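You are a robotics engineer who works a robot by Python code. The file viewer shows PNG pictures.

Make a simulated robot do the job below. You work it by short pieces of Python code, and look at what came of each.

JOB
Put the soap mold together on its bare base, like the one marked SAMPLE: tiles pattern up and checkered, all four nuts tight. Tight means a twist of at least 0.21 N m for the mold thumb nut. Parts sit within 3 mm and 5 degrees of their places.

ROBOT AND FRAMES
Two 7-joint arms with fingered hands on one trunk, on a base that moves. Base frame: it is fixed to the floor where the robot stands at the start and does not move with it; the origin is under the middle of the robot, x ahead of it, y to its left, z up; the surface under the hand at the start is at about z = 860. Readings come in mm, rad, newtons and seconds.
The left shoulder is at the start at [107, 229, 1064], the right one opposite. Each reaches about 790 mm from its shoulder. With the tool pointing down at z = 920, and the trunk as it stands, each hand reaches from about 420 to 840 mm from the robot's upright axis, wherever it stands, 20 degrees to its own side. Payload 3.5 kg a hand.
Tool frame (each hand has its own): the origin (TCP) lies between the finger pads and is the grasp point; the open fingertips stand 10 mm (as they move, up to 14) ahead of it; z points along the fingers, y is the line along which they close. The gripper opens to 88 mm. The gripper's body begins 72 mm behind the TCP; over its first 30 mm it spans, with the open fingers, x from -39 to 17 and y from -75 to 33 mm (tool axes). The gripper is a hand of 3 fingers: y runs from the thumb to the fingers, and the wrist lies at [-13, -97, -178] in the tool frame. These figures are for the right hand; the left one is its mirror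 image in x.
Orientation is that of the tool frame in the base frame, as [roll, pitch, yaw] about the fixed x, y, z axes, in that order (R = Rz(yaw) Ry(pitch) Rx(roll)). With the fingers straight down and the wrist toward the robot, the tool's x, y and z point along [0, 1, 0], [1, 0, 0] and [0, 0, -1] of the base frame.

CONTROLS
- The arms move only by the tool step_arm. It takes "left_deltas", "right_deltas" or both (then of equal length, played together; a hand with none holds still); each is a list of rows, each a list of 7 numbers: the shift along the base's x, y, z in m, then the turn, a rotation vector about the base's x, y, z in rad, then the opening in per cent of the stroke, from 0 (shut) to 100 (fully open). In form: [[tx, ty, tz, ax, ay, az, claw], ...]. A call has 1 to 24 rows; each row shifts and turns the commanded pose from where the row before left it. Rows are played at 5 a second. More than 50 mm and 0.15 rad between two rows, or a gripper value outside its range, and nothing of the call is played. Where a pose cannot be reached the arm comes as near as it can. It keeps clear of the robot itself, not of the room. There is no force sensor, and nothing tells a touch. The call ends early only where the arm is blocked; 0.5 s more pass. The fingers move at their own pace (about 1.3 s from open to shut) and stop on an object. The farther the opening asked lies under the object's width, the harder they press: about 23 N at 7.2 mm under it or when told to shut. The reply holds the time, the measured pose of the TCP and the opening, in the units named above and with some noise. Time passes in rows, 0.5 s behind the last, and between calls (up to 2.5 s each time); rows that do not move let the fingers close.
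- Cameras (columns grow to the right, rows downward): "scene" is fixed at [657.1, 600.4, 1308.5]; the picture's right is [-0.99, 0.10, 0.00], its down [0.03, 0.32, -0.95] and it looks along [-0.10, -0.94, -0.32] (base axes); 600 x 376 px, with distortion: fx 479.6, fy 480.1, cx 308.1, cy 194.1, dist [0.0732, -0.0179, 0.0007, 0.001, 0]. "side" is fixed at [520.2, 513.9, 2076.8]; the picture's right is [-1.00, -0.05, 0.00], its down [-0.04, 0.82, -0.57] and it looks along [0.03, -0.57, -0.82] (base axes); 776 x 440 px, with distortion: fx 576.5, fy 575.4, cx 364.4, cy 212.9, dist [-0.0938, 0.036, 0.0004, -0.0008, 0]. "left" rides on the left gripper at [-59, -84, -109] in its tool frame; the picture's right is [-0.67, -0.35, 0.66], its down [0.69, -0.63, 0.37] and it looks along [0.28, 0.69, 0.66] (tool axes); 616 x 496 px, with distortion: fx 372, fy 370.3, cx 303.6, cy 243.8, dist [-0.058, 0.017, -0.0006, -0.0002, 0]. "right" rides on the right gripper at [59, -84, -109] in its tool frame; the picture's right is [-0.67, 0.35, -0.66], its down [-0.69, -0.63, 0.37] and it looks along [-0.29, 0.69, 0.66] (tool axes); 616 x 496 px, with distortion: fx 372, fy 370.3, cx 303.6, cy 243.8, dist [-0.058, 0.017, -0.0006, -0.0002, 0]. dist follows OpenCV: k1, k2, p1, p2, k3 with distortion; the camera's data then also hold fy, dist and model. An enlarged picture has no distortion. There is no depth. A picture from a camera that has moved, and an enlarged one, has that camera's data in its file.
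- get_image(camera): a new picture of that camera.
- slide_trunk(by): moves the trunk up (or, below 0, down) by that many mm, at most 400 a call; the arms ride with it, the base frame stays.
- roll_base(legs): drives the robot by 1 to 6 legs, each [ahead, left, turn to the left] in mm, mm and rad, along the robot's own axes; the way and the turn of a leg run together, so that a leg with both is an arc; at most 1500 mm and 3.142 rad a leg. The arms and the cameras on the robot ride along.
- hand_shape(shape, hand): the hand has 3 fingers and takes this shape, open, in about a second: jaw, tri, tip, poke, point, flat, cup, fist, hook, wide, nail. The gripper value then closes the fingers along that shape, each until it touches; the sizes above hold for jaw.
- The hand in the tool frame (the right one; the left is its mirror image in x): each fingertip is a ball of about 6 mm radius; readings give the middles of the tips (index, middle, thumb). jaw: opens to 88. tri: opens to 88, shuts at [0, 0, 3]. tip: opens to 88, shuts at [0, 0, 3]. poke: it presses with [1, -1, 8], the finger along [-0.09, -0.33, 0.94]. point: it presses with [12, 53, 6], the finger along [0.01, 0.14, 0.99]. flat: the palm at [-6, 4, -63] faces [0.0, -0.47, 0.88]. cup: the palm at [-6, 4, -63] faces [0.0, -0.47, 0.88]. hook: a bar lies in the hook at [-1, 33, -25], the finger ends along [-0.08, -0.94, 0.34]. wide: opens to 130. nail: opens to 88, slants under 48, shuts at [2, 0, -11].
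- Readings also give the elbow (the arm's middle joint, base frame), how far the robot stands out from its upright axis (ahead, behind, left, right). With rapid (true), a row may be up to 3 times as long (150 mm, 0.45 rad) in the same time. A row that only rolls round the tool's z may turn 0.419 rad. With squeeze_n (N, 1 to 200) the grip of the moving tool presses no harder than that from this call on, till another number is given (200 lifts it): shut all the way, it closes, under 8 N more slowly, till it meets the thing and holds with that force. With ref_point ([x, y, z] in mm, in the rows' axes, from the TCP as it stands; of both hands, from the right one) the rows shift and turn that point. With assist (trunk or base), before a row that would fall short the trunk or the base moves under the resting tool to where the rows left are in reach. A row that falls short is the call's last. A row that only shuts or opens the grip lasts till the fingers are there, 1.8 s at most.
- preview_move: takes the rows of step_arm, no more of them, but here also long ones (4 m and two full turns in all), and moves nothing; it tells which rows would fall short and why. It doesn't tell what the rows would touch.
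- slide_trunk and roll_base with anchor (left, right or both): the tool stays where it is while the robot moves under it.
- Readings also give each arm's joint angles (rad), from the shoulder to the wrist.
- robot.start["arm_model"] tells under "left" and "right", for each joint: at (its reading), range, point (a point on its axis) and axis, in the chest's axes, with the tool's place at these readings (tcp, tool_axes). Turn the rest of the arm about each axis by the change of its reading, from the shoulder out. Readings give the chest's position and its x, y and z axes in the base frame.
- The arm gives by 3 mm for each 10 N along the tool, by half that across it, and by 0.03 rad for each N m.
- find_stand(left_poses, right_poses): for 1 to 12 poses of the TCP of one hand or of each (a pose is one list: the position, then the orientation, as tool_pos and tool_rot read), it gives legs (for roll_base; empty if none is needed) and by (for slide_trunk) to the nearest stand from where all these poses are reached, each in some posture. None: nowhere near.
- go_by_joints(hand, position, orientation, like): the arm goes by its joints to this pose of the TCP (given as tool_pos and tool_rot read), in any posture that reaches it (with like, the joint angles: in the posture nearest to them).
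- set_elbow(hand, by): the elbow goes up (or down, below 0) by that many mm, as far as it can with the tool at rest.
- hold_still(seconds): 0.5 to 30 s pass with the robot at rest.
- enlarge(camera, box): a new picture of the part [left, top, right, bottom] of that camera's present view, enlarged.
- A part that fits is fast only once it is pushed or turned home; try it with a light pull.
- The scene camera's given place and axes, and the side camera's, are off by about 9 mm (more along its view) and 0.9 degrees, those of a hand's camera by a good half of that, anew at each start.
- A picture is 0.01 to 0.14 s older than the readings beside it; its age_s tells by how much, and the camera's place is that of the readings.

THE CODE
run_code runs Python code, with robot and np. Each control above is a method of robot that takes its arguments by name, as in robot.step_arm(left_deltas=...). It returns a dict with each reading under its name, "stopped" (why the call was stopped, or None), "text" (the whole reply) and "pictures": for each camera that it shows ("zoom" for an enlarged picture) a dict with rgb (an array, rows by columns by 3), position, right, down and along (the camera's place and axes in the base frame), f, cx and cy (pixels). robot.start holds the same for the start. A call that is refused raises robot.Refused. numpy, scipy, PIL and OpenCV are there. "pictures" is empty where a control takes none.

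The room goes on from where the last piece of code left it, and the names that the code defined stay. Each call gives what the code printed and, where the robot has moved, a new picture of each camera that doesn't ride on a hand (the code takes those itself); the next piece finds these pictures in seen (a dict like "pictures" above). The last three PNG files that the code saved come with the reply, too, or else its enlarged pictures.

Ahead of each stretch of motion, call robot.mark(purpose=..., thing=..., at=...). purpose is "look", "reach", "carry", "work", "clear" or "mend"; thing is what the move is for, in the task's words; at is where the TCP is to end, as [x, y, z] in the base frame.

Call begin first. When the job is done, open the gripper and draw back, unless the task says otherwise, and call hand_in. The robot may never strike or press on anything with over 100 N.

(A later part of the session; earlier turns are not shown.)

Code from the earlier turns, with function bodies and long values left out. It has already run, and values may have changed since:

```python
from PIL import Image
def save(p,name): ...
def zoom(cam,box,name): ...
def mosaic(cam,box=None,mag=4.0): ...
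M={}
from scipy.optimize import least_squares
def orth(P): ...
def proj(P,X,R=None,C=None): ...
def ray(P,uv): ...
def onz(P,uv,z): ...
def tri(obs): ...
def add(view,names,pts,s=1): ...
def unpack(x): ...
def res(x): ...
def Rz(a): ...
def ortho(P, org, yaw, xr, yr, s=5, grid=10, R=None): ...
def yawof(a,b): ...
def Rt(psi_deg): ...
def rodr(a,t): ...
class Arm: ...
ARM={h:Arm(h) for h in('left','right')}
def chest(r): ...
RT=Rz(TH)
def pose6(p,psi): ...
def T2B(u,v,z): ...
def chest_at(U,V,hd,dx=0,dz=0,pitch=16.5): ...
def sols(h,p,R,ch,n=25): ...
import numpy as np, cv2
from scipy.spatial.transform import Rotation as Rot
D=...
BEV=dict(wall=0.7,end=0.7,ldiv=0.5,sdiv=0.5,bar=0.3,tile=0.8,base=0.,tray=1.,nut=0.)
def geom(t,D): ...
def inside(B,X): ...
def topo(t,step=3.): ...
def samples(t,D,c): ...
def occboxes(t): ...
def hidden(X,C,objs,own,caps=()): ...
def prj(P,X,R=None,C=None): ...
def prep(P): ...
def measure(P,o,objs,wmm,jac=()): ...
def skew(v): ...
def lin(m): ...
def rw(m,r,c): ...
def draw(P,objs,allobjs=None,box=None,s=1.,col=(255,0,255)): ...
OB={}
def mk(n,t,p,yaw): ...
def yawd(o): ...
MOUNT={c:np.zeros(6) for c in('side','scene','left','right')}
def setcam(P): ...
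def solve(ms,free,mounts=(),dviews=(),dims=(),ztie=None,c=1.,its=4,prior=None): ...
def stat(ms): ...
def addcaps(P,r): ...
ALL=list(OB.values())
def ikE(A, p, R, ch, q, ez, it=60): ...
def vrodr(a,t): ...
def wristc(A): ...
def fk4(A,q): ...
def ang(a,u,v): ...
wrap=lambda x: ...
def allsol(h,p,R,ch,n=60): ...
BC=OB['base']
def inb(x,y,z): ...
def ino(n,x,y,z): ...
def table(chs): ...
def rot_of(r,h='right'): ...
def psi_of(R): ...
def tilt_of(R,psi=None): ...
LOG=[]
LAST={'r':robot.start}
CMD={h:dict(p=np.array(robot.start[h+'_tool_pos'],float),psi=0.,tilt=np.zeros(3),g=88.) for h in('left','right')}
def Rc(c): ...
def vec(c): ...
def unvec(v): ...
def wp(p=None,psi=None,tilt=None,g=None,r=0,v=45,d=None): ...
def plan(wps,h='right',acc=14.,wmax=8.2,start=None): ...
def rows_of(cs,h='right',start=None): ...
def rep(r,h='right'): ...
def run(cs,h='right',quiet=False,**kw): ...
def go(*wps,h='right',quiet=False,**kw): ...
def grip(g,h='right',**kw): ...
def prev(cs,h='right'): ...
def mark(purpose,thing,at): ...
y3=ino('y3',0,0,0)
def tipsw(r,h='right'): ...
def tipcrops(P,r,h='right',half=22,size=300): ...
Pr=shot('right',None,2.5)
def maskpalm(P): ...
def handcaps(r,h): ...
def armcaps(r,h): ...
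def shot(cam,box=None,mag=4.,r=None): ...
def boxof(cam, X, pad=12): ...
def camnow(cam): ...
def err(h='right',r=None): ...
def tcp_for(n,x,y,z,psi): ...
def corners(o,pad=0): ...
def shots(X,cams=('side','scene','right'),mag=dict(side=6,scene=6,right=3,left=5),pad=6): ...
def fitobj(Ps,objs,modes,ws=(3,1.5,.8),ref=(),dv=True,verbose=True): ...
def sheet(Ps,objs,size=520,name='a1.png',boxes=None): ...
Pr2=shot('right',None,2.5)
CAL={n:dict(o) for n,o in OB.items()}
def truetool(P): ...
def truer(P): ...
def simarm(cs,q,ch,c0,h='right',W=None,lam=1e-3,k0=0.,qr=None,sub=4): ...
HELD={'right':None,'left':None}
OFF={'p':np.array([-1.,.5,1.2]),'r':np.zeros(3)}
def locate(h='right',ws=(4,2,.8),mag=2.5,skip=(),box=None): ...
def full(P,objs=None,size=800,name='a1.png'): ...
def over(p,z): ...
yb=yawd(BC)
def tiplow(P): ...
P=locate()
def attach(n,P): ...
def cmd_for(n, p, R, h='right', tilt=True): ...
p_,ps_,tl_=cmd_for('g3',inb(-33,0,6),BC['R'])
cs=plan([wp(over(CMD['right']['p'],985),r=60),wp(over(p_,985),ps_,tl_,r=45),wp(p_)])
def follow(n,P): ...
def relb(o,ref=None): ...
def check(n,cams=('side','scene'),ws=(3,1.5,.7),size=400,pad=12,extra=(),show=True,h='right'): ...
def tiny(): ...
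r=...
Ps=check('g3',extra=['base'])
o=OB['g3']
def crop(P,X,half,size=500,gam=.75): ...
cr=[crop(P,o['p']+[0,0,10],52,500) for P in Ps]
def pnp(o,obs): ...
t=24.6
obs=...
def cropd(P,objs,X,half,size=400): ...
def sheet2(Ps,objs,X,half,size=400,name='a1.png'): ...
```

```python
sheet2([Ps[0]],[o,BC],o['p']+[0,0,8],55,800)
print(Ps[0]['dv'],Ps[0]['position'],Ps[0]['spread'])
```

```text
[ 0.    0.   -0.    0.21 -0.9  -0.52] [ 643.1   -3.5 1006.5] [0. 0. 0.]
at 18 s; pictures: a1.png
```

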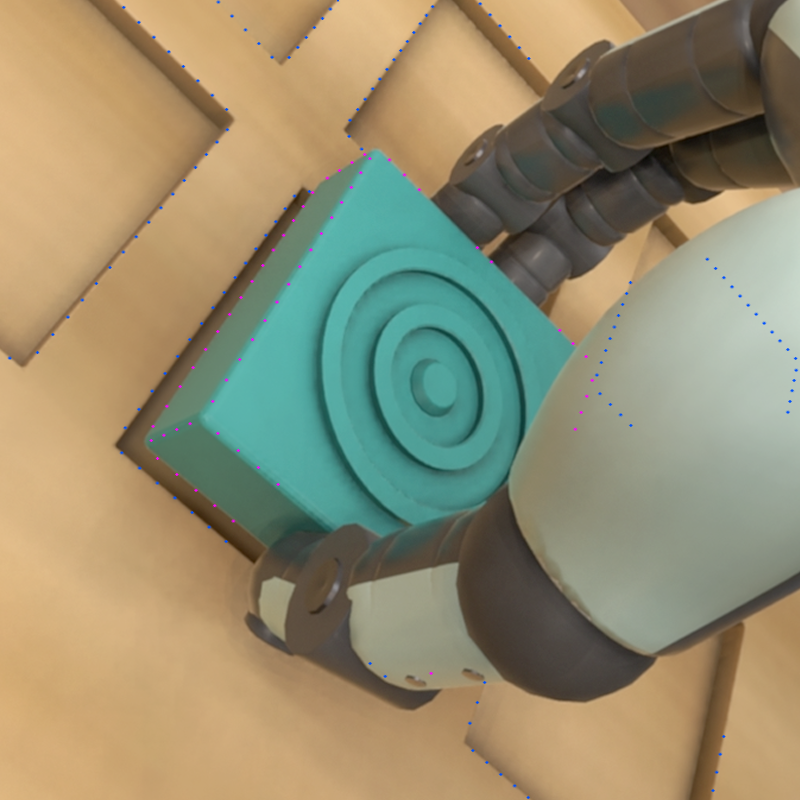

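```python
def fitmulti(Ps,o,n=6,sp=2.5,ws=(2.5,1.2,.6)):
    p0,R0=o['p'].copy(),o['R'].copy();best=None;g=np.random.default_rng(3)
    for k in range(n):
        o['p']=p0+(0 if k==0 else g.normal(0,sp,3)*[1,1,.3]);o['R']=R0.copy()
        try: ms=fitobj(Ps,[o],['full'],ws=ws,verbose=False)
        except Exception as e: continue
        sc=sum((m['w']*np.exp(-(lin(m)[0]/m['sc']/.25)**2)).sum() for m in ms);tot=sum(m['tot'] for m in ms)
        if best is None or sc/tot>best[0]: best=(sc/tot,o['p'].copy(),o['R'].copy())
    o['p'],o['R']=best[1],best[2];return fitobj(Ps,[o],['full'],ws=ws[-1:])
def check(n,cams=('side','scene'),size=360,pad=10,half=None,show=True,h='right',multi=6,at=None):
    o=OB[n];r=LAST['r']
    if HELD[h]==n: R=rot_of(r,h);o['p']=np.array(r[h+'_tool_pos'])+R@o['hand'][0];o['R']=R@o['hand'][1]
    P=locate(h,skip=[n])
    if HELD[h]==n: follow(n,P)
    Ps=[P]+shots(corners(o,pad),cams)
    rt=truer(P)
    for Q in Ps: addcaps(Q,rt)
    ms=fitmulti(Ps,o,multi)
    if HELD[h]==n: attach(n,P)
    p,y,t=relb(o);print('IN BASE',n,p,'yaw %.2f'%y,'tilt',t,'sd',np.degrees(o['sd'][:3]),o['sd'][3:])
    c=corners(o)
    if show: sheet2(Ps,[o,BC],c.mean(0) if at is None else at,half or np.linalg.norm(c[0]-c[-1])*.6,size)
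    else: tiny()
    return Ps
p_,ps_,tl_=cmd_for('g3',inb(-33,0,1.2),BC['R']);print(p_-CMD['right']['p'],ps_-CMD['right']['psi'])
r=go(wp(p_,ps_,tl_,v=4))
Ps=check('g3')
```

```text
[ 1.1  -0.53 -4.92] -0.9199774260738653
t18.7 p [717.9 -76.3 892.7] err [-2.84  0.13  1.14] rot [-0.15 -0.08  0.37] w 43.4 q [ 1.62  0.51 -0.81  1.15  1.25 -1.83  1.54] elb [ 458. -187.  999.] 
loc n=377/385 med=0.06 in=97% true [718.64 -76.03 894.44] off [-2.1   0.4   2.89] [-0.19 -0.01  0.39] dv [0.86 0.32 1.79] [-0.05 -0.02 -0.07]
g3 [724.28 -77.35 881.08] yaw -9.79 tilt [-1.09 -0.31] ['right n=39/56 med=0.10 in=92%', 'side n=46/66 med=0.11 in=74%', 'scene n=40/78 med=0.04 in=90%']
in hand [-0.35  5.76 13.37] [-0.98 -0.22 -0.37]
IN BASE g3 [-25.27  -0.52   1.08] yaw 0.37 tilt [-1.09 -0.32] sd [0.18 0.45 0.42] [0.2  0.11 0.11]
at 19 s; pictures: scene, side, a1.png
```

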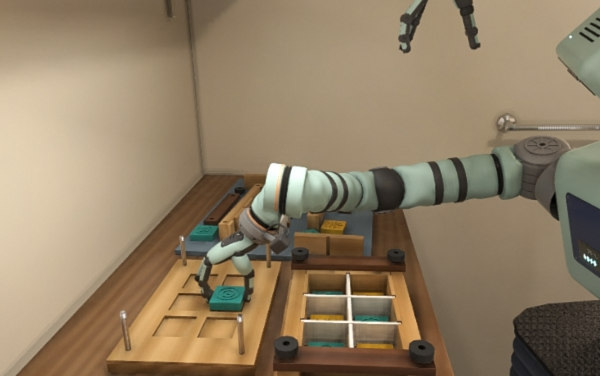

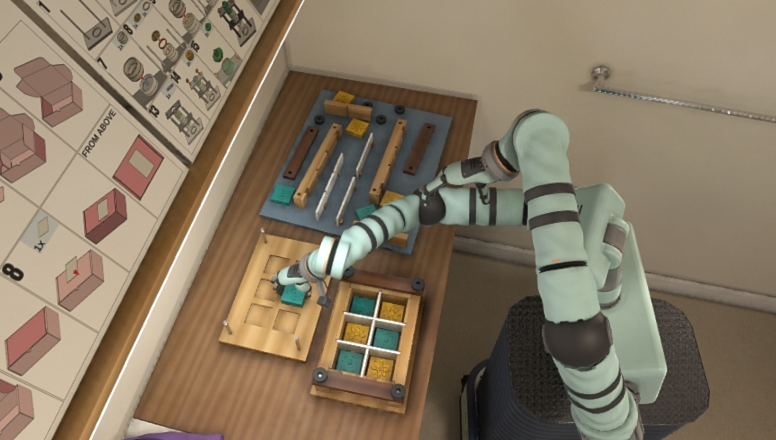

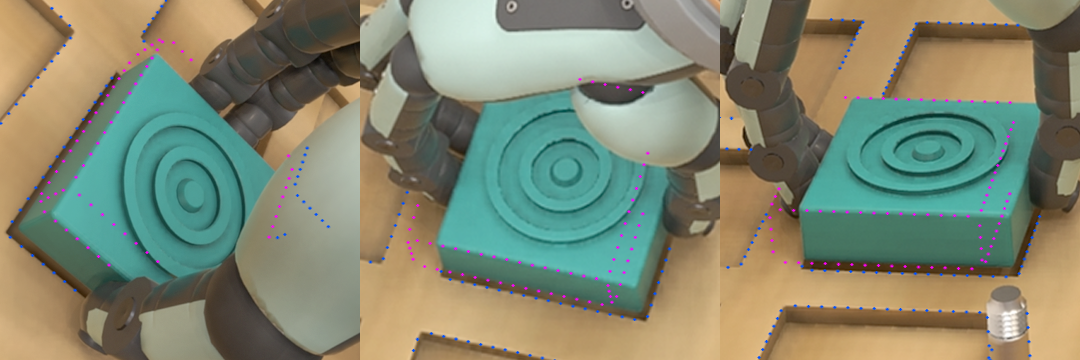

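```python
D.update(r1=19.,r2=16.,r3=11.,r4=8.,r5=3.5,tp=1.6,pc=12.7,pa=5.8,pb=2.8,r6=3.2,tq=1.6)
_geom0=geom
def geom(t,D):
    if t in('gtile','ytile'):
        B,C,Y=_geom0('tile',D)
        C=np.array([[0,0,D['th']+D['tp'],D[k]] for k in('r1','r2','r3','r4','r5')]) if t=='gtile' else np.array([[0,0,D['th']+D['tq'],D['r6']]])
        return B,C,Y
    return _geom0(t,D)
BEV['gtile']=BEV['ytile']=.8
_samples0=samples
def samples(t,D,c):
    X,T,K=_samples0(t,D,c)
    if t=='ytile':
        an=np.arange(10)*np.pi/5;Xs=[X];Ts=[T]
        for k in range(8):
            R=Rz(k*np.pi/4);Xs.append(np.stack([D['pc']+D['pa']*np.cos(an),D['pb']*np.sin(an),0*an+D['th']+D['tq']],1)@R.T)
            tg=np.stack([-D['pa']*np.sin(an),D['pb']*np.cos(an),0*an],1);Ts.append(tg/np.linalg.norm(tg,axis=1)[:,None]@R.T)
        return np.vstack(Xs),np.vstack(Ts),np.r_[K,np.full(80,3)]
    return X,T,K
for d_ in (OB,CAL):
    for n in d_:
        if d_[n]['t']=='tile': d_[n]['t']=n[0]+'tile'
kk=['r1','r2','r3','r4','r5','tp','pc','pa','pb','r6','tq'];CA=list(CAL.values())
for w in (1.,.7,.5):
    ms=[m for P in (M['right0'],Pr,M['side0'],M['left0'],M['scene0']) for n in('g2','g3','y3','y2') for m in [measure(P,CAL[n],CA,w,kk)] if m]
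    solve(ms,[],dims=kk,c=w*.6);print(stat(ms))
print({k:round(float(D[k]),2) for k in kk})
o['p']=inb(-33,0,1.5);o['R']=BC['R'].copy()
ms=fitmulti(Ps,o,8,1.5,ws=(1.5,.9,.5));attach('g3',Ps[0]);print(relb(o),LAST['r']['right_fingertips'])
Image.fromarray(np.hstack([cropd(P,[o,BC],o['p']+[0,0,8],45,380) for P in Ps]+[cropd(Pr,[CAL['y3']],CAL['y3']['p']+[0,0,12],35,380)])).save('a1.png')
```

```text
n=2866/2914 med=0.10 in=88%
n=2847/2914 med=0.09 in=92%
n=2839/2916 med=0.09 in=93%
{'r1': 19.03, 'r2': 16.22, 'r3': 11.04, 'r4': 8.2, 'r5': 2.87, 'tp': 1.48, 'pc': 12.98, 'pa': 5.29, 'pb': 2.94, 'r6': 2.9, 'tq': 1.49}
g3 [716.97 -75.63 881.66] yaw -10.25 tilt [0.01 0.12] ['right n=151/155 med=0.05 in=100%', 'side n=169/178 med=0.13 in=95%', 'scene n=185/189 med=0.08 in=90%']
in hand [ 0.14 -1.73 12.78] [ 0.12  0.2  -0.83]
(array([-32.78,  -0.13,   1.66]), np.float64(-0.08832973825155785), array([0.02, 0.12])) [[5.5, 27.4, 3.6], [-9.1, 26.8, 3.0], [0.1, -29.7, 2.2]]
at 19 s; pictures: a1.png
```

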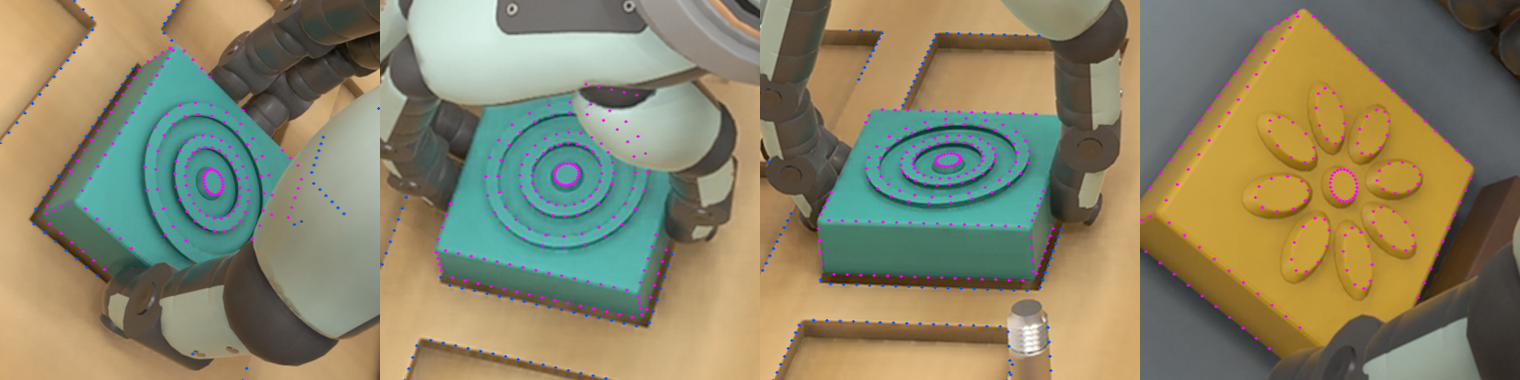

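```python
KEEP=[]
p_,ps_,tl_=cmd_for('g3',inb(-33,0,-1.0),BC['R']);print(p_-CMD['right']['p'])
r=go(wp(p_,v=4))
mark('clear','green tile',p_)
r=grip(55);HELD['right']=None
o['p']=inb(-33,0,-4);o['R']=BC['R'].copy()
Ps=check('g3',multi=4);print(r['right_fingertips'])
```

```text
[-0.22  0.17 -2.66]
t19.4 p [717.2 -75.6 892.2] err [-3.32  0.66  3.3 ] rot [-0.18 -0.25  0.09] w 43.2 q [ 1.62  0.5  -0.81  1.15  1.24 -1.83  1.54] elb [ 459. -183.  998.] 
t20.9 p [718.6 -74.2 891.2] err [-1.92  2.06  2.3 ] rot [-0.16 -0.14  0.2 ] w 56.0 q [ 1.62  0.5  -0.81  1.15  1.24 -1.83  1.54] elb [ 459. -183.  998.] 
loc n=367/371 med=0.05 in=97% true [719.43 -74.   892.39] off [-1.09  2.26  3.49] [-0.15 -0.13  0.28] dv [0.76 0.07 1.22] [ 0.05 -0.05 -0.04]
g3 [717.06 -74.99 875.39] yaw -9.73 tilt [0.38 0.19] ['right n=141/146 med=0.06 in=99%', 'side n=163/176 med=0.15 in=93%', 'scene n=170/176 med=0.08 in=89%']
IN BASE g3 [-32.8    0.53  -4.61] yaw 0.44 tilt [0.37 0.19] sd [0.15 0.16 0.2 ] [0.06 0.08 0.06]
[[5.1, 33.5, 2.7], [-9.0, 33.5, 1.9], [0.1, -34.9, 2.2]]
at 21 s; pictures: scene, side, a1.png
```

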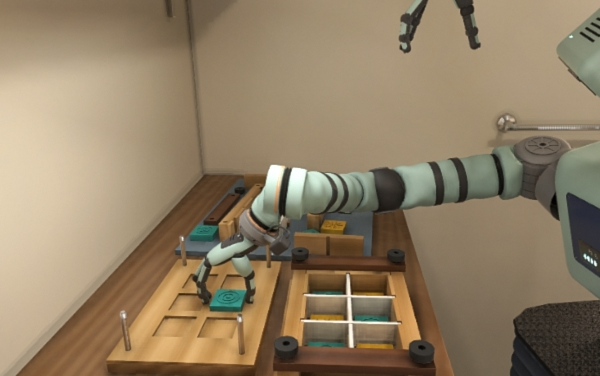

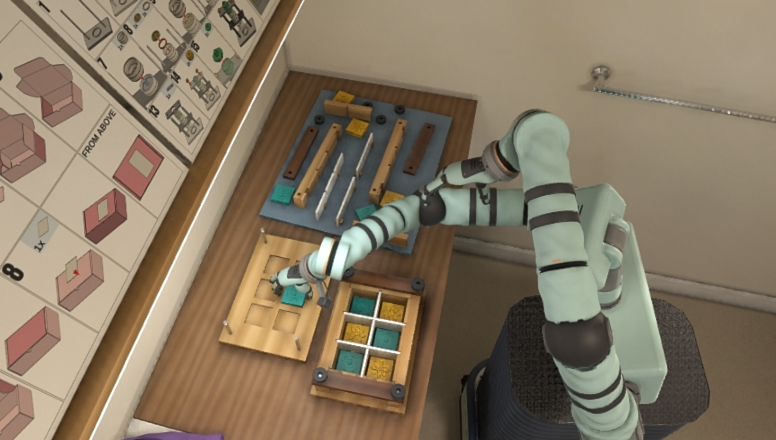

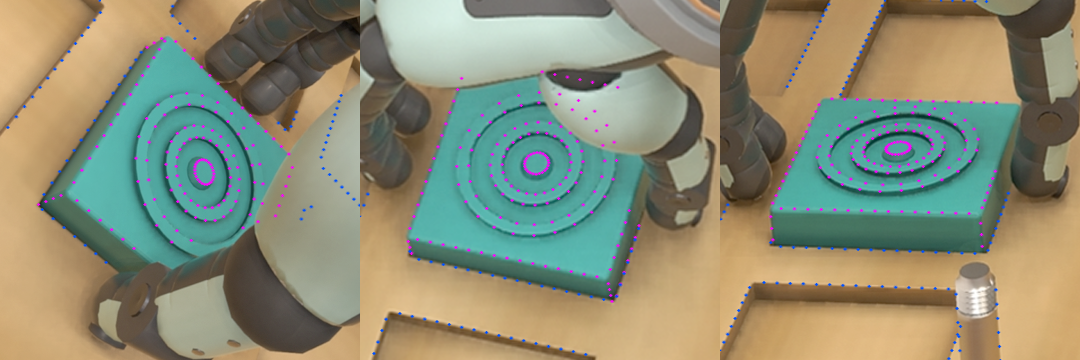

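```python
M['right0']['r']=robot.start
Vw=[M['right0'],Pr,Pr2,P,Ps[0]]
for Q in Vw:
    R=rot_of(Q['r']);print(R.T@(Q['C0']-np.array(Q['r']['right_tool_pos'])),np.degrees(Rot.from_matrix((R.T@Q['R0'])@(rot_of(Vw[0]['r']).T@Vw[0]['R0']).T).as_rotvec()))
RNOM={'right':Rot.from_matrix([rot_of(Q['r']).T@Q['R0'] for Q in Vw]).mean().as_matrix()};CNOM={'right':np.array([59,-84,-109.]),'left':np.array([-59,-84,-109.])}
RNOM['left']=rot_of(robot.start,'left').T@M['left0']['R0']
def truetool(P):
    h=P['cam'];d=MOUNT[h];Rm=RNOM[h]@Rot.from_rotvec(d[:3]).as_matrix();cm=CNOM[h]+RNOM[h]@d[3:]
    R=P['R']@Rm.T;return P['C']-R@cm,R
for Q,c in zip(Vw,[robot.start['right_tool_pos'],y3+[0,0,42],[707.16,-138.36,901.2],[472.6,-298.5,880.8],CMD['right']['p']]): print(truetool(Q)[0]-c)
rt=truer(Ps[0])
Image.fromarray(np.hstack(tipcrops(Ps[0],rt)+tipcrops(Ps[2],rt))).save('a1.png')
```

```text
[  57.84  -83.51 -108.99] [0. 0. 0.]
[  58.92  -85.48 -110.13] [-0.19  0.05  0.14]
[  59.86  -84.11 -107.81] [-0.1  -0.18  0.19]
[  59.83  -82.83 -108.36] [-0.16  0.04  0.12]
[  58.92  -84.66 -107.96] [-0.1  -0.05  0.16]
[-0.38 -0.59 -0.06]
[-1.71  0.21  1.84]
[-1.77  2.14  1.22]
[-2.42  1.15  1.7 ]
[-1.83  2.19  2.47]
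at 21 s; pictures: a1.png
```

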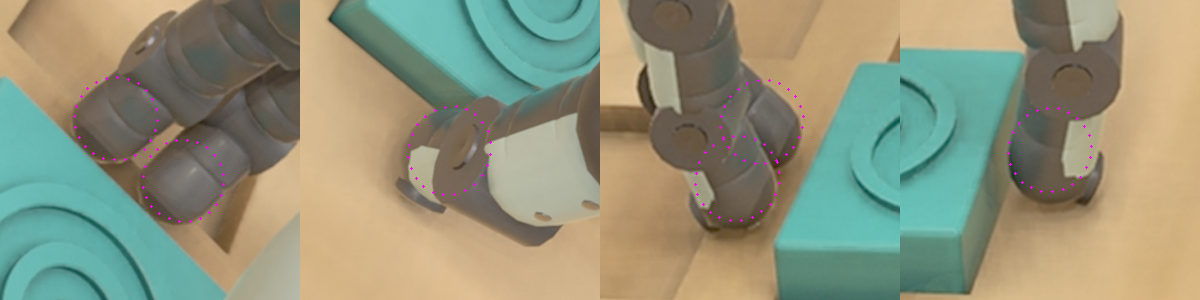

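```python
OFF['p']=np.array([-2.1,.7,1.8]);OFF['r']=np.array([0,.1,.1])
def predict(cs,step=3):
    out=simarm(cs,LAST['r']['right_joint angles'],chest(LAST['r']),CMD['right'])
    Q=np.array([o_[0] for o_ in out]);E=np.array([RT.T@o_[1] for o_ in out]);A=ARM['right']
    mg=np.minimum(Q-A.rng[:,0],A.rng[:,1]-Q)
    print('pred end',Q[-1],'elb',E[-1].round(),'minz %d minV %d'%(E[:,2].min(),E[:,1].min()),'margin %.2f j%d'%(mg.min(),mg.min(0).argmin()+1),'err %.1f'%max(o_[2] for o_ in out));return E
psi=yawd(OB['y3'])+90;g=tcp_for('y3',0,0,13.3,psi)
cs=plan([wp(over(CMD['right']['p'],972),r=35),wp(over(g,972),psi,np.zeros(3),g=64,r=40),wp(g+[0,0,22]-OFF['p'])])
predict(cs)
mark('mend','yellow tile',g)
if prev(cs): r=run(cs)
P=locate(skip=['y3']);Ps=[P]+shots(corners(OB['y3'],10),('side','scene'));ms=fitobj(Ps,[OB['y3']],['xyy'],ws=(1.5,.8));full(P,size=700)
```

```text
pred end [ 0.73  1.17  0.13  1.7   2.48 -2.12 -0.03] elb [ 325. -446.  940.] minz 939 minV -449 margin 0.29 j5 err 0.0
16 every row is in reach
t24.6 p [ 499.1 -356.1  906.9] err [-3.8   0.13  3.15] rot [-0.09 -0.15  0.14] w 66.4 q [ 0.72  1.18  0.12  1.71  2.47 -2.09 -0.04] elb [ 321. -448.  942.] 
loc n=396/542 med=0.16 in=81% true [ 499.3  -355.82  905.63] off [-3.61  0.42  1.88] [-0.06 -0.17 -0.09] dv [ 0.16 -0.09 -0.15] [-0.16 -0.01  0.07]
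y3 [ 501.48 -356.15  870.25] yaw -18.55 tilt [0. 0.] ['right n=183/183 med=0.04 in=99%', 'side n=89/91 med=0.19 in=94%', 'scene n=83/88 med=0.20 in=86%']
at 25 s; pictures: scene, side, a1.png
```

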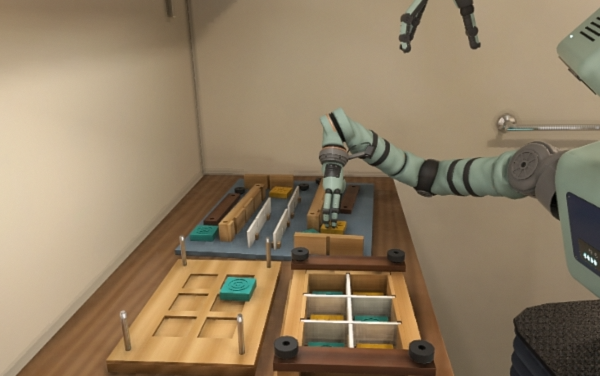

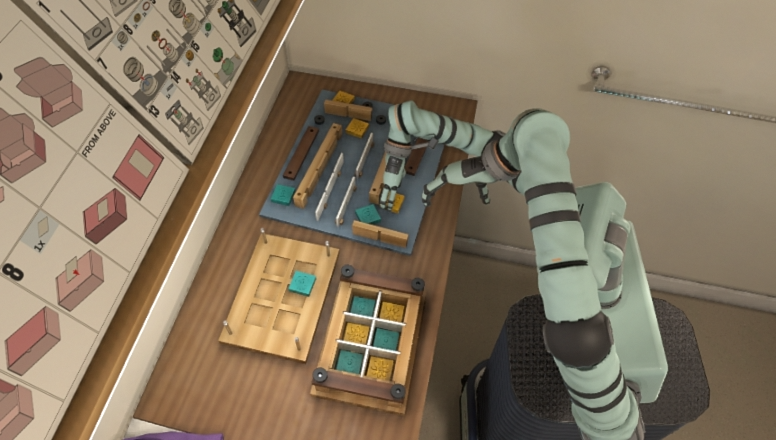

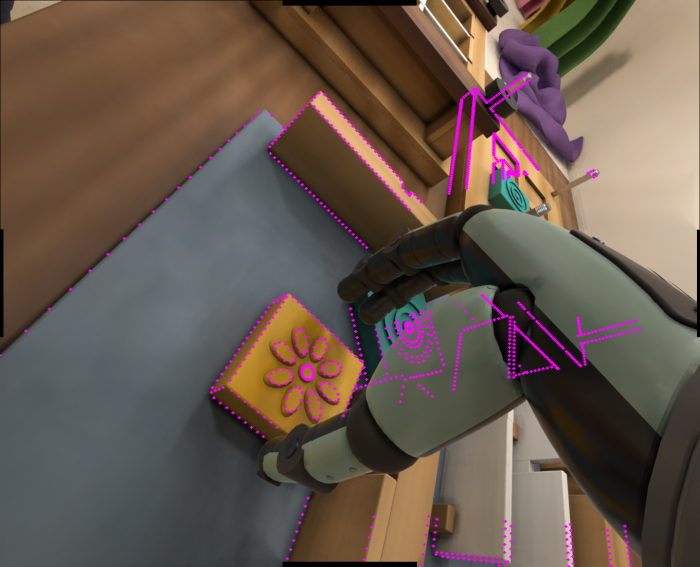

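```python
Pb_=shots(corners(BC,0),('side','scene'))
cr=[crop(Q,inb(-33,-30,5),90,600) for Q in Pb_]
Image.fromarray(np.hstack([c[0] for c in cr])).save('a1.png')
print(np.array([np.r_[c['p'],c['psi'],c['g']] for c in cs]).round(1))
```

```text
[[ 720.5  -76.3  900.    -9.8   55. ]
 [ 720.5  -76.3  923.7   -9.8   55. ]
 [ 717.8  -79.8  959.4   -8.8   55.1]
 [ 697.7 -105.3  972.    -1.4   55.9]
 [ 676.6 -132.1  972.     6.4   56.8]
 [ 655.6 -158.8  972.    14.2   57.7]
 [ 634.5 -185.6  972.    22.    58.5]
 [ 613.4 -212.4  972.    29.8   59.4]
 [ 592.4 -239.1  972.    37.6   60.2]
 [ 571.3 -265.9  972.    45.4   61.1]
 [ 550.3 -292.7  972.    53.2   62. ]
 [ 529.2 -319.5  972.    61.    62.8]
 [ 508.4 -346.2  966.    68.7   63.7]
 [ 502.  -355.9  934.7   71.5   64. ]
 [ 502.6 -356.1  912.9   71.5   64. ]
 [ 502.9 -356.2  903.7   71.5   64. ]]
at 25 s; pictures: a1.png
```

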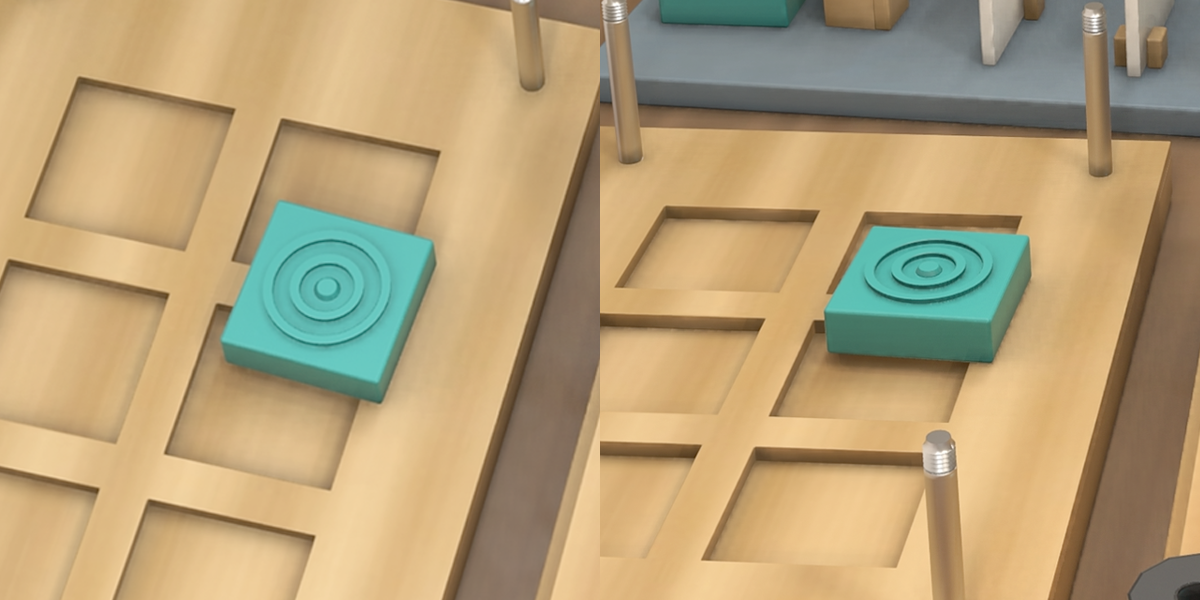

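```python
o=OB['g3'];c=onz(Pb_[0],cr[0][1]((326,288)),896.3);o['p']=np.r_[c[:2],880];o['R']=Rz(np.radians(yb-4))
ms=fitmulti(Pb_,o,4,1.);print(relb(o))
Bt=dict(BC);Bt['p']=BC['p'].copy();ALL[ALL.index(BC) if False else 0]=Bt
ms=fitobj(Pb_,[Bt],['xyy'],ws=(2,.8));ALL[0]=BC;print(BC['p'],yawd(BC))
g=tcp_for('y3',0,0,13.3,psi)
cs=plan([wp(g-OFF['p']),wp(over(g,985),r=50),wp(over(inb(-33,66,0),985),yb,r=45),wp(inb(-33,66,10))]);E=predict(cs);prev(cs);print(E[::2].round())
tiny()
```

```text
g3 [ 702.28 -103.64  880.47] yaw -13.49 tilt [ 0.16 -0.03] ['side n=221/222 med=0.11 in=100%', 'scene n=201/222 med=0.08 in=93%']
(array([-42.29, -30.29,   0.47]), np.float64(-3.32037325152856), array([ 0.16, -0.04]))
base [749.24 -81.29 880.  ] yaw -10.17 tilt [0. 0.] ['side n=936/961 med=0.06 in=98%', 'scene n=921/925 med=0.06 in=92%']
[749.25 -81.29 880.  ] -10.164878235447093
pred end [ 1.76  0.33 -0.92  0.87  1.23 -1.72  1.54] elb [ 448. -119. 1023.] minz 933 minV -451 margin 0.28 j5 err 0.0
17 every row is in reach
[[ 320. -447.  933.]
 [ 328. -452.  965.]
 [ 360. -432.  997.]
 [ 399. -389.  999.]
 [ 435. -330. 1012.]
 [ 458. -253. 1031.]
 [ 457. -155. 1060.]
 [ 447. -115. 1041.]
 [ 448. -119. 1023.]]
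at 25 s; pictures: scene, side
```

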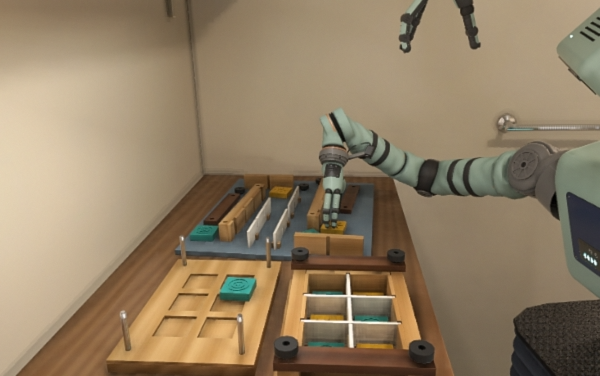

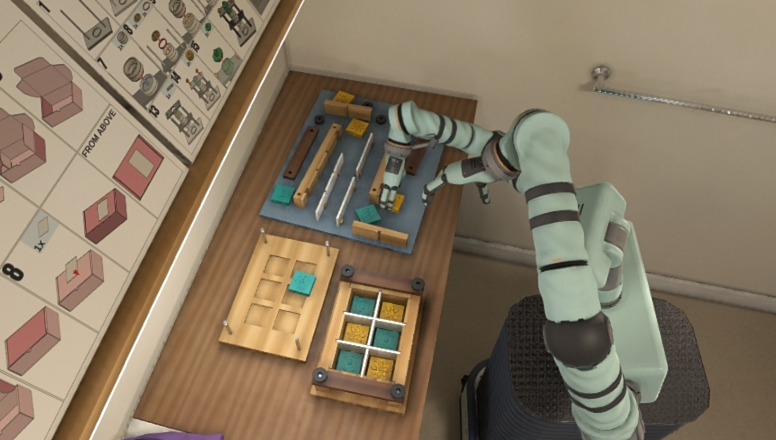

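```python
mark('reach','yellow tile',g)
r=go(wp(g-OFF['p'],psi-OFF['r'][2],g=64,v=20))
r=grip(40,squeeze_n=12);print(r['right_fingertips'])
def grasped(n,cams=('side','scene'),show=True,half=None,size=330,h='right'):
    o=OB[n];P=locate(h,skip=[n]);Ps=[P]+shots(corners(o,8),cams);rt=truer(P)
    for Q in Ps: addcaps(Q,rt)
    fitmulti(Ps,o,3,1.2,ws=(2,1,.6));HELD[h]=n;attach(n,P);c=corners(o)
    if show: sheet2(Ps,[o],c.mean(0),half or np.linalg.norm(c[0]-c[-1])*.6,size)
    else: tiny()
    return Ps
Ps=grasped('y3')
```

```text
t25.3 p [ 501.4 -355.1  883.8] err [-2.97  0.43  2.14] rot [-0.05 -0.04  0.06] w 66.4 q [ 0.69  1.14  0.13  1.72  2.41 -2.08 -0.08] elb [ 316. -443.  923.] 
t26.6 p [ 501.3 -355.1  883.9] err [-3.07  0.43  2.24] rot [-0.1  -0.03  0.  ] w 43.7 q [ 0.69  1.14  0.13  1.72  2.41 -2.08 -0.08] elb [ 316. -443.  923.] 
[[6.0, 26.6, 3.1], [-10.2, 27.0, 2.7], [0.4, -31.1, 2.6]]
loc n=421/555 med=0.18 in=80% true [ 500.96 -354.98  882.69] off [-3.41  0.55  1.03] [-0.09 -0.07 -0.17] dv [-0.58 -0.81  0.99] [-0.04  0.1   0.08]
y3 [ 501.14 -356.82  870.73] yaw -18.92 tilt [0.55 0.29] ['right n=141/142 med=0.08 in=99%', 'side n=69/71 med=0.17 in=90%', 'scene n=60/64 med=0.15 in=92%']
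in hand [-0.74 -1.67 11.96] [  0.79  -0.18 -90.32]
at 27 s; pictures: scene, side, a1.png
```

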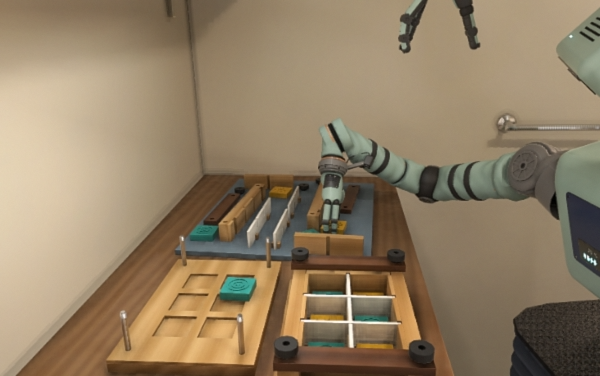

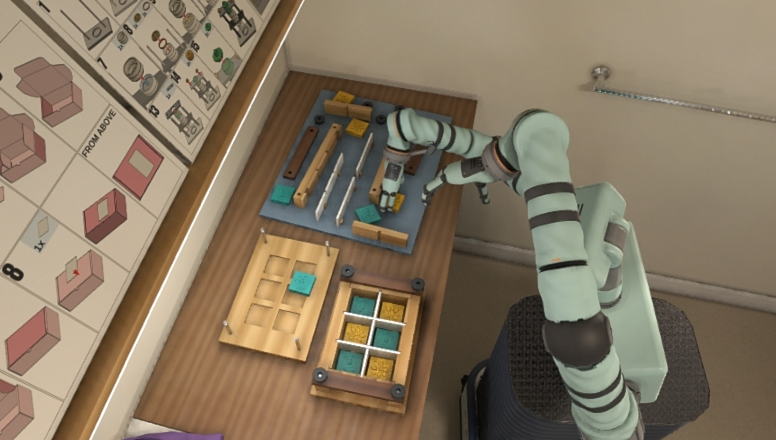

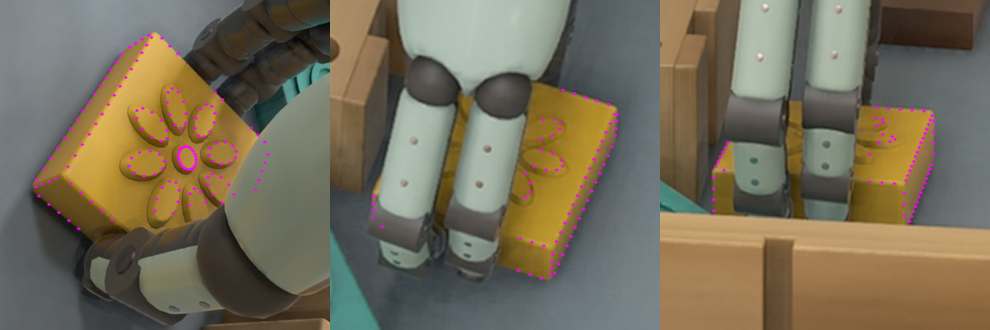

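```python
OFFB=dict(p=np.array([-1.8,2.1,2.0]),r=np.array([0,0,.15]))
def useoff(d): OFF['p']=d['p'].copy();OFF['r']=d['r'].copy()
def near_psi(ps,ref): return ps+360*np.round((ref-ps)/360)
useoff(OFFB);RTG=BC['R']@Rz(-np.pi/2)
p_,ps_,tl_=cmd_for('y3',inb(-33,66,4),RTG);print(p_,ps_,np.degrees(tl_))
cs=plan([wp(over(CMD['right']['p'],980),r=55),wp(over(p_,980),ps_,tl_,r=45),wp(p_)]);predict(cs)
mark('carry','yellow tile',p_+OFF['p']-[0,0,5])
if prev(cs): r=run(cs)
Ps=check('y3',multi=3)
```

```text
[732.13 -12.11 893.94] -9.992438008473977 [-0.27  0.68  0.  ]
pred end [ 1.77  0.31 -0.9   0.82  1.23 -1.71  1.5 ] elb [ 446. -113. 1027.] minz 934 minV -449 margin 0.29 j5 err 0.0
16 every row is in reach
t30.8 p [729.2 -12.8 895.7] err [-2.93 -0.69  1.76] rot [0.06 0.1  0.14] w 43.0 q [ 1.76  0.31 -0.87  0.84  1.21 -1.73  1.49] elb [ 446. -115. 1026.] 
loc n=364/371 med=0.05 in=96% true [729.58 -12.11 896.01] off [-2.55  0.    2.07] [0.02 0.23 0.12] dv [-0.93  0.4   0.72] [-0.1   0.06 -0.03]
y3 [727.12 -12.43 883.81] yaw -99.89 tilt [-0.89  0.51] ['right n=140/142 med=0.05 in=99%', 'side n=146/157 med=0.07 in=97%', 'scene n=156/172 med=0.07 in=95%']
in hand [-0.65 -2.19 12.24] [  0.68   0.75 -90.01]
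IN BASE y3 [-33.94  63.88   3.81] yaw -89.73 tilt [0.5  0.89] sd [0.13 0.18 0.12] [0.06 0.06 0.06]
at 31 s; pictures: scene, side, a1.png
```

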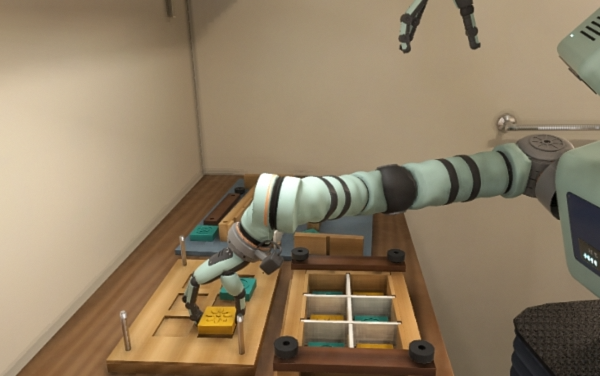

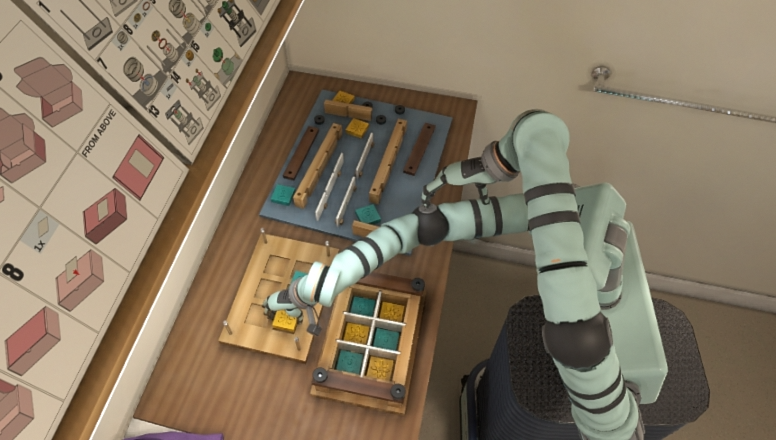

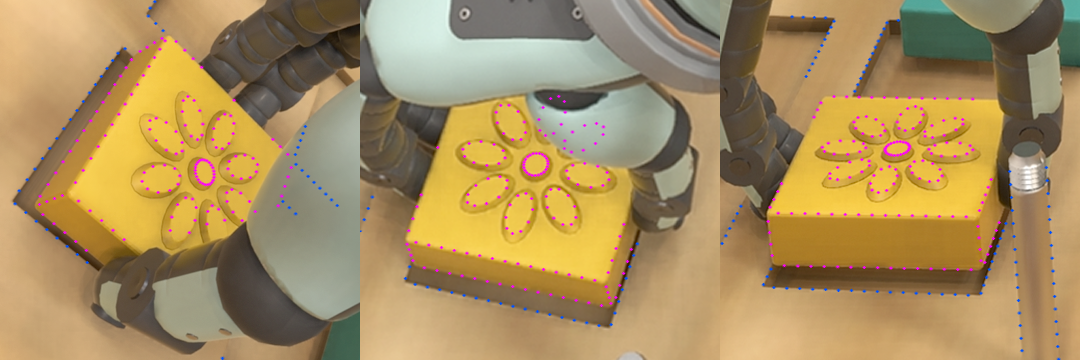

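```python
def nudge(n,pl,R,v=4,tilt=True,**kw):
    p_,ps_,tl_=cmd_for(n,inb(*pl),R);c=CMD['right'];ps_=near_psi(ps_,c['psi'])
    if not tilt:
        hp,hR=OB[n]['hand'];tl_=c['tilt'];Rt_=Rot.from_rotvec(np.radians(OFF['r'])).as_matrix()@Rot.from_rotvec(tl_).as_matrix()@Rt(ps_);p_=inb(*pl)-Rt_@hp-OFF['p']
    print('nudge',p_-c['p'],'%.2f'%(ps_-c['psi']),np.degrees(tl_-c['tilt']));return go(wp(p_,ps_,tl_,v=v),**kw)
r=nudge('y3',(-33,66,1.3),RTG)
Ps=check('y3',multi=2,show=False)
p,y,t=relb(OB['y3'])
if np.abs(p[:2]-[-33,66]).max()<.6:
    r=nudge('y3',(-33,66,-1.3),RTG,tilt=False)
    mark('clear','yellow tile',CMD['right']['p']+[0,0,20])
    r=grip(62);HELD['right']=None
    o=OB['y3'];o['p']=inb(-33,66,-4);o['R']=RTG.copy()
    Ps=check('y3',multi=3);print(r['right_fingertips'])
```

```text
nudge [ 1.13  2.05 -2.48] -0.28 [-0.65 -0.79 -0.  ]
t31.6 p [730.2 -10.4 892.7] err [-3.06 -0.34  1.24] rot [ 0.13  0.22 -0.03] w 43.0 q [ 1.76  0.3  -0.88  0.82  1.19 -1.72  1.5 ] elb [ 442. -110. 1025.] 
loc n=354/362 med=0.04 in=96% true [730.98  -9.57 893.34] off [-2.28  0.49  1.88] [ 0.11  0.32 -0.1 ] dv [0.99 0.34 0.45] [-0.14  0.08 -0.04]
y3 [728.66  -9.99 881.14] yaw -100.39 tilt [-0.11  0.11] ['right n=141/142 med=0.06 in=99%', 'side n=142/152 med=0.08 in=93%', 'scene n=159/172 med=0.06 in=96%']
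in hand [-0.65 -2.19 12.22] [  0.71   0.78 -90.02]
IN BASE y3 [-32.85  66.56   1.14] yaw -90.23 tilt [0.11 0.11] sd [0.13 0.18 0.12] [0.06 0.06 0.06]
nudge [-0.24 -0.51 -2.44] 0.23 [0. 0. 0.]
t32.1 p [730.6 -10.3 892.4] err [-2.42  0.27  3.38] rot [ 0.11  0.1  -0.2 ] w 43.3 q [ 1.75  0.3  -0.88  0.83  1.19 -1.72  1.5 ] elb [ 443. -113. 1023.] 
t33.6 p [730.6  -9.8 891.7] err [-2.42  0.77  2.68] rot [0.19 0.21 0.26] w 65.8 q [ 1.75  0.3  -0.88  0.83  1.19 -1.71  1.49] elb [ 445. -115. 1024.] 
loc n=380/388 med=0.05 in=96% true [730.1   -9.77 891.46] off [-2.92  0.8   2.44] [0.21 0.31 0.23] dv [-0.65  0.35  0.39] [-0.04  0.08 -0.02]
y3 [728.11 -10.27 875.31] yaw -99.45 tilt [-0.22  0.06] ['right n=136/138 med=0.04 in=99%', 'side n=138/146 med=0.10 in=94%', 'scene n=148/163 med=0.07 in=96%']
IN BASE y3 [-33.34  66.18  -4.69] yaw -89.29 tilt [0.06 0.22] sd [0.14 0.15 0.12] [0.05 0.07 0.06]
[[5.3, 36.1, 4.5], [-8.7, 37.5, 3.6], [-0.1, -36.1, 3.1]]
at 34 s; pictures: scene, side, a1.png
```

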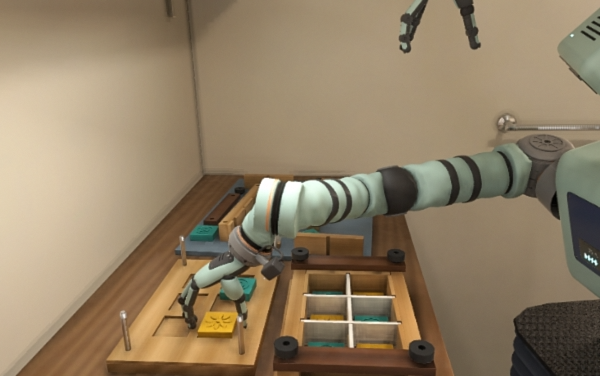

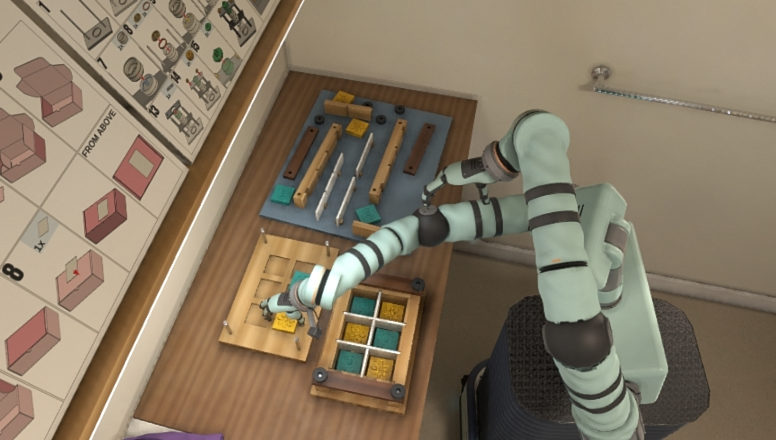

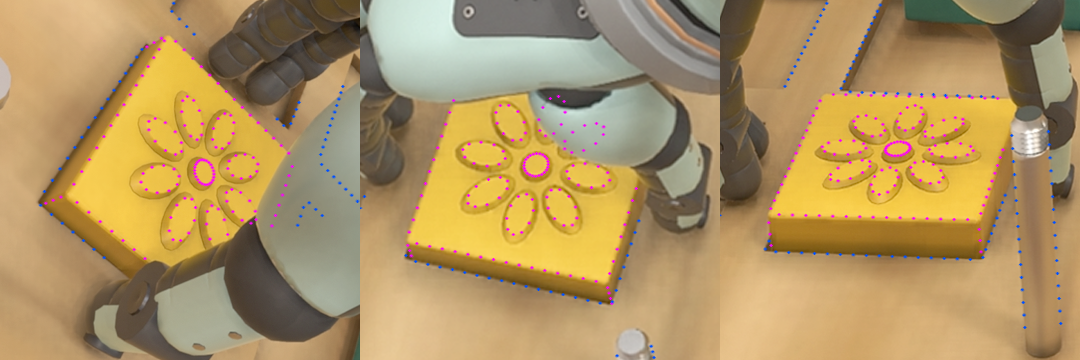

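```python
D['kd']=4.0
psi=yawd(OB['g3']);g=ino('g3',0,0,12.8)+Rt(psi)@np.array([1.,1.5,0])
mark('mend','green tile',g)
cs=plan([wp(over(CMD['right']['p'],924),r=14,v=20),wp(over(g-OFF['p'],924),psi,np.zeros(3),r=14),wp(g-OFF['p'],v=20)]);predict(cs)
r=run(cs)
P=locate(skip=['g3','y3']);print(g,tiplow(P));full(P,size=600)
```

```text
pred end [ 1.57  0.59 -0.8   1.27  1.3  -1.92  1.66] elb [ 457. -212.  994.] minz 994 minV -212 margin 0.71 j2 err 0.0
t36.2 p [ 705.8 -103.   893.3] err [-1.08  0.86  2.46] rot [-0.09  0.12  0.15] w 64.2 q [ 1.57  0.59 -0.82  1.26  1.3  -1.91  1.66] elb [ 454. -212.  998.] 
loc n=330/369 med=0.07 in=91% true [ 705.43 -102.74  892.72] off [-1.45  1.12  1.88] [-0.04  0.1   0.04] dv [ 0.25 -0.85  0.49] [-0.07 -0.09  0.02]
[ 703.96 -103.06  893.27] [880.15 880.87 881.78]
at 36 s; pictures: scene, side, a1.png
```

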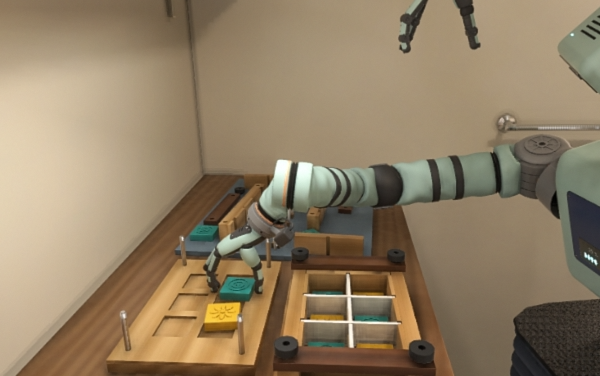

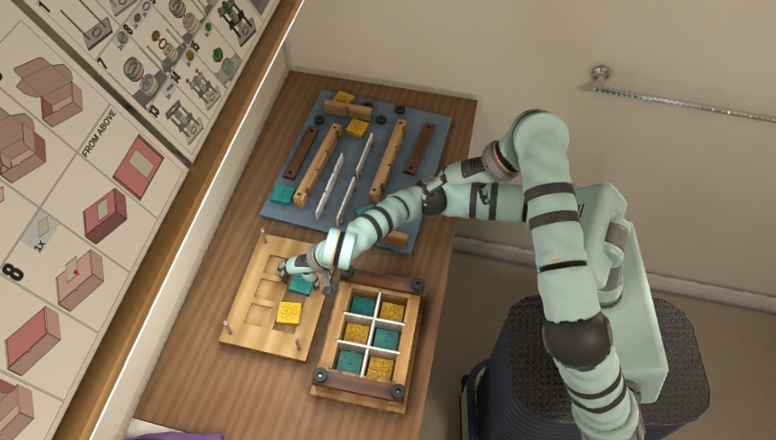

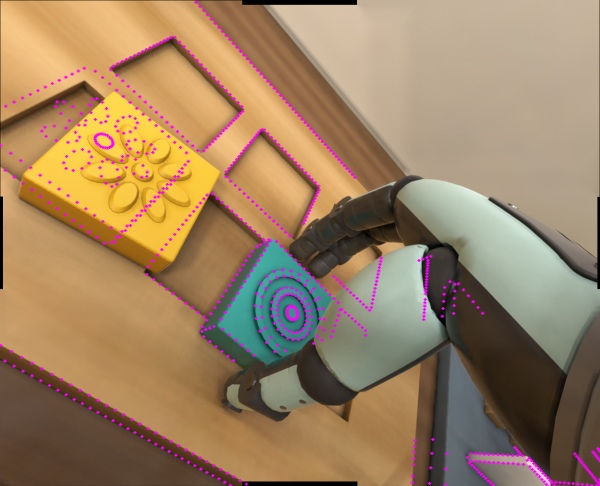

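```python
o=OB['y3'];o['p']=inb(-34,46,.4);o['R']=RTG.copy()
Ps=[P]+shots(corners(o,25),('side','scene'))
s_=P['rgb'].shape[1]/600;c=onz(P,np.array((142,172))*s_,896.7);o['p']=np.r_[c[:2],880.4]
a=onz(P,np.array((117,92))*s_,895.2);b=onz(P,np.array((21,180))*s_,895.2);o['R']=Rz(np.arctan2(*(a-b)[[1,0]]))
ms=fitmulti(Ps,o,3,1.);print(relb(o))
print(np.array(rows_of(cs,start=dict(p=LOG[-2]['right_tool_pos']-np.array([-2.42,.77,2.68]),psi=cs[0]['psi'],tilt=cs[0]['tilt'],g=62)))*[1000,1000,1000,57,57,57,1])
print(r['text'])
sheet2(Ps,[o,BC],inb(-35,20,5),85,420)
```

```text
y3 [722.89 -26.39 880.36] yaw -1.89 tilt [-0.03  0.02] ['right n=187/187 med=0.04 in=100%', 'side n=204/206 med=0.06 in=99%', 'scene n=171/185 med=0.04 in=99%']
(array([-35.64,  49.39,   0.36]), np.float64(8.271843447284958), array([-0.03,  0.02]))
[[ -0.     0.    10.57   0.     0.     0.    70.45]
 [ -0.55  -1.95  19.03   0.02   0.    -0.07  70.45]
 [ -7.48 -26.7    5.37   0.27   0.02  -0.98  70.45]
 [-10.33 -36.86   0.     0.37   0.03  -1.35  70.45]
 [ -7.32 -26.11  -5.89   0.26   0.03  -0.96  70.45]
 [ -0.47  -1.67 -18.55   0.02   0.    -0.06  70.45]
 [  0.     0.    -8.73   0.     0.     0.    70.45]]
t: 36.2
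left_tool_pos: [398.2, -77.9, 1275.7]
left_tool_rot: [-3.138, -0.002, 1.572]
left_width: 87.7
left_shape: jaw
left_fingertips: [[-4.6, 48.4, 2.4], [9.7, 49.9, 2.6], [0.9, -50.1, 0.3]]
left_joint angles: [2.957, 0.559, -1.492, 1.148, -1.92, 2.192, -2.683]
left_elbow: [240.6, 188.5, 1332.1]
right_tool_pos: [705.8, -103.0, 893.3]
right_tool_rot: [-3.14, 0.002, 1.338]
right_width: 64.2
right_shape: jaw
right_fingertips: [[5.3, 36.1, 4.5], [-8.8, 37.0, 3.8], [0.5, -37.7, 3.0]]
right_joint angles: [1.574, 0.588, -0.817, 1.265, 1.297, -1.906, 1.66]
right_elbow: [407.8, -290.8, 998.4]
right joints allow a turn about the tool's z of: [1.047, -1.571]
trunk travel left (down, up): [-125.0, 330.0]
robot x, y, heading: [2.7, -0.5, 0.006]
stands out: [763.0, 237.0, 286.0, 368.0]
chest position: [59.0, -1.1, 1039.8]
chest axes: [[0.9588, 0.0002, -0.2842], [0.0, 1.0, 0.0006], [0.2842, -0.0006, 0.9588]]
at 36 s; pictures: a1.png
```

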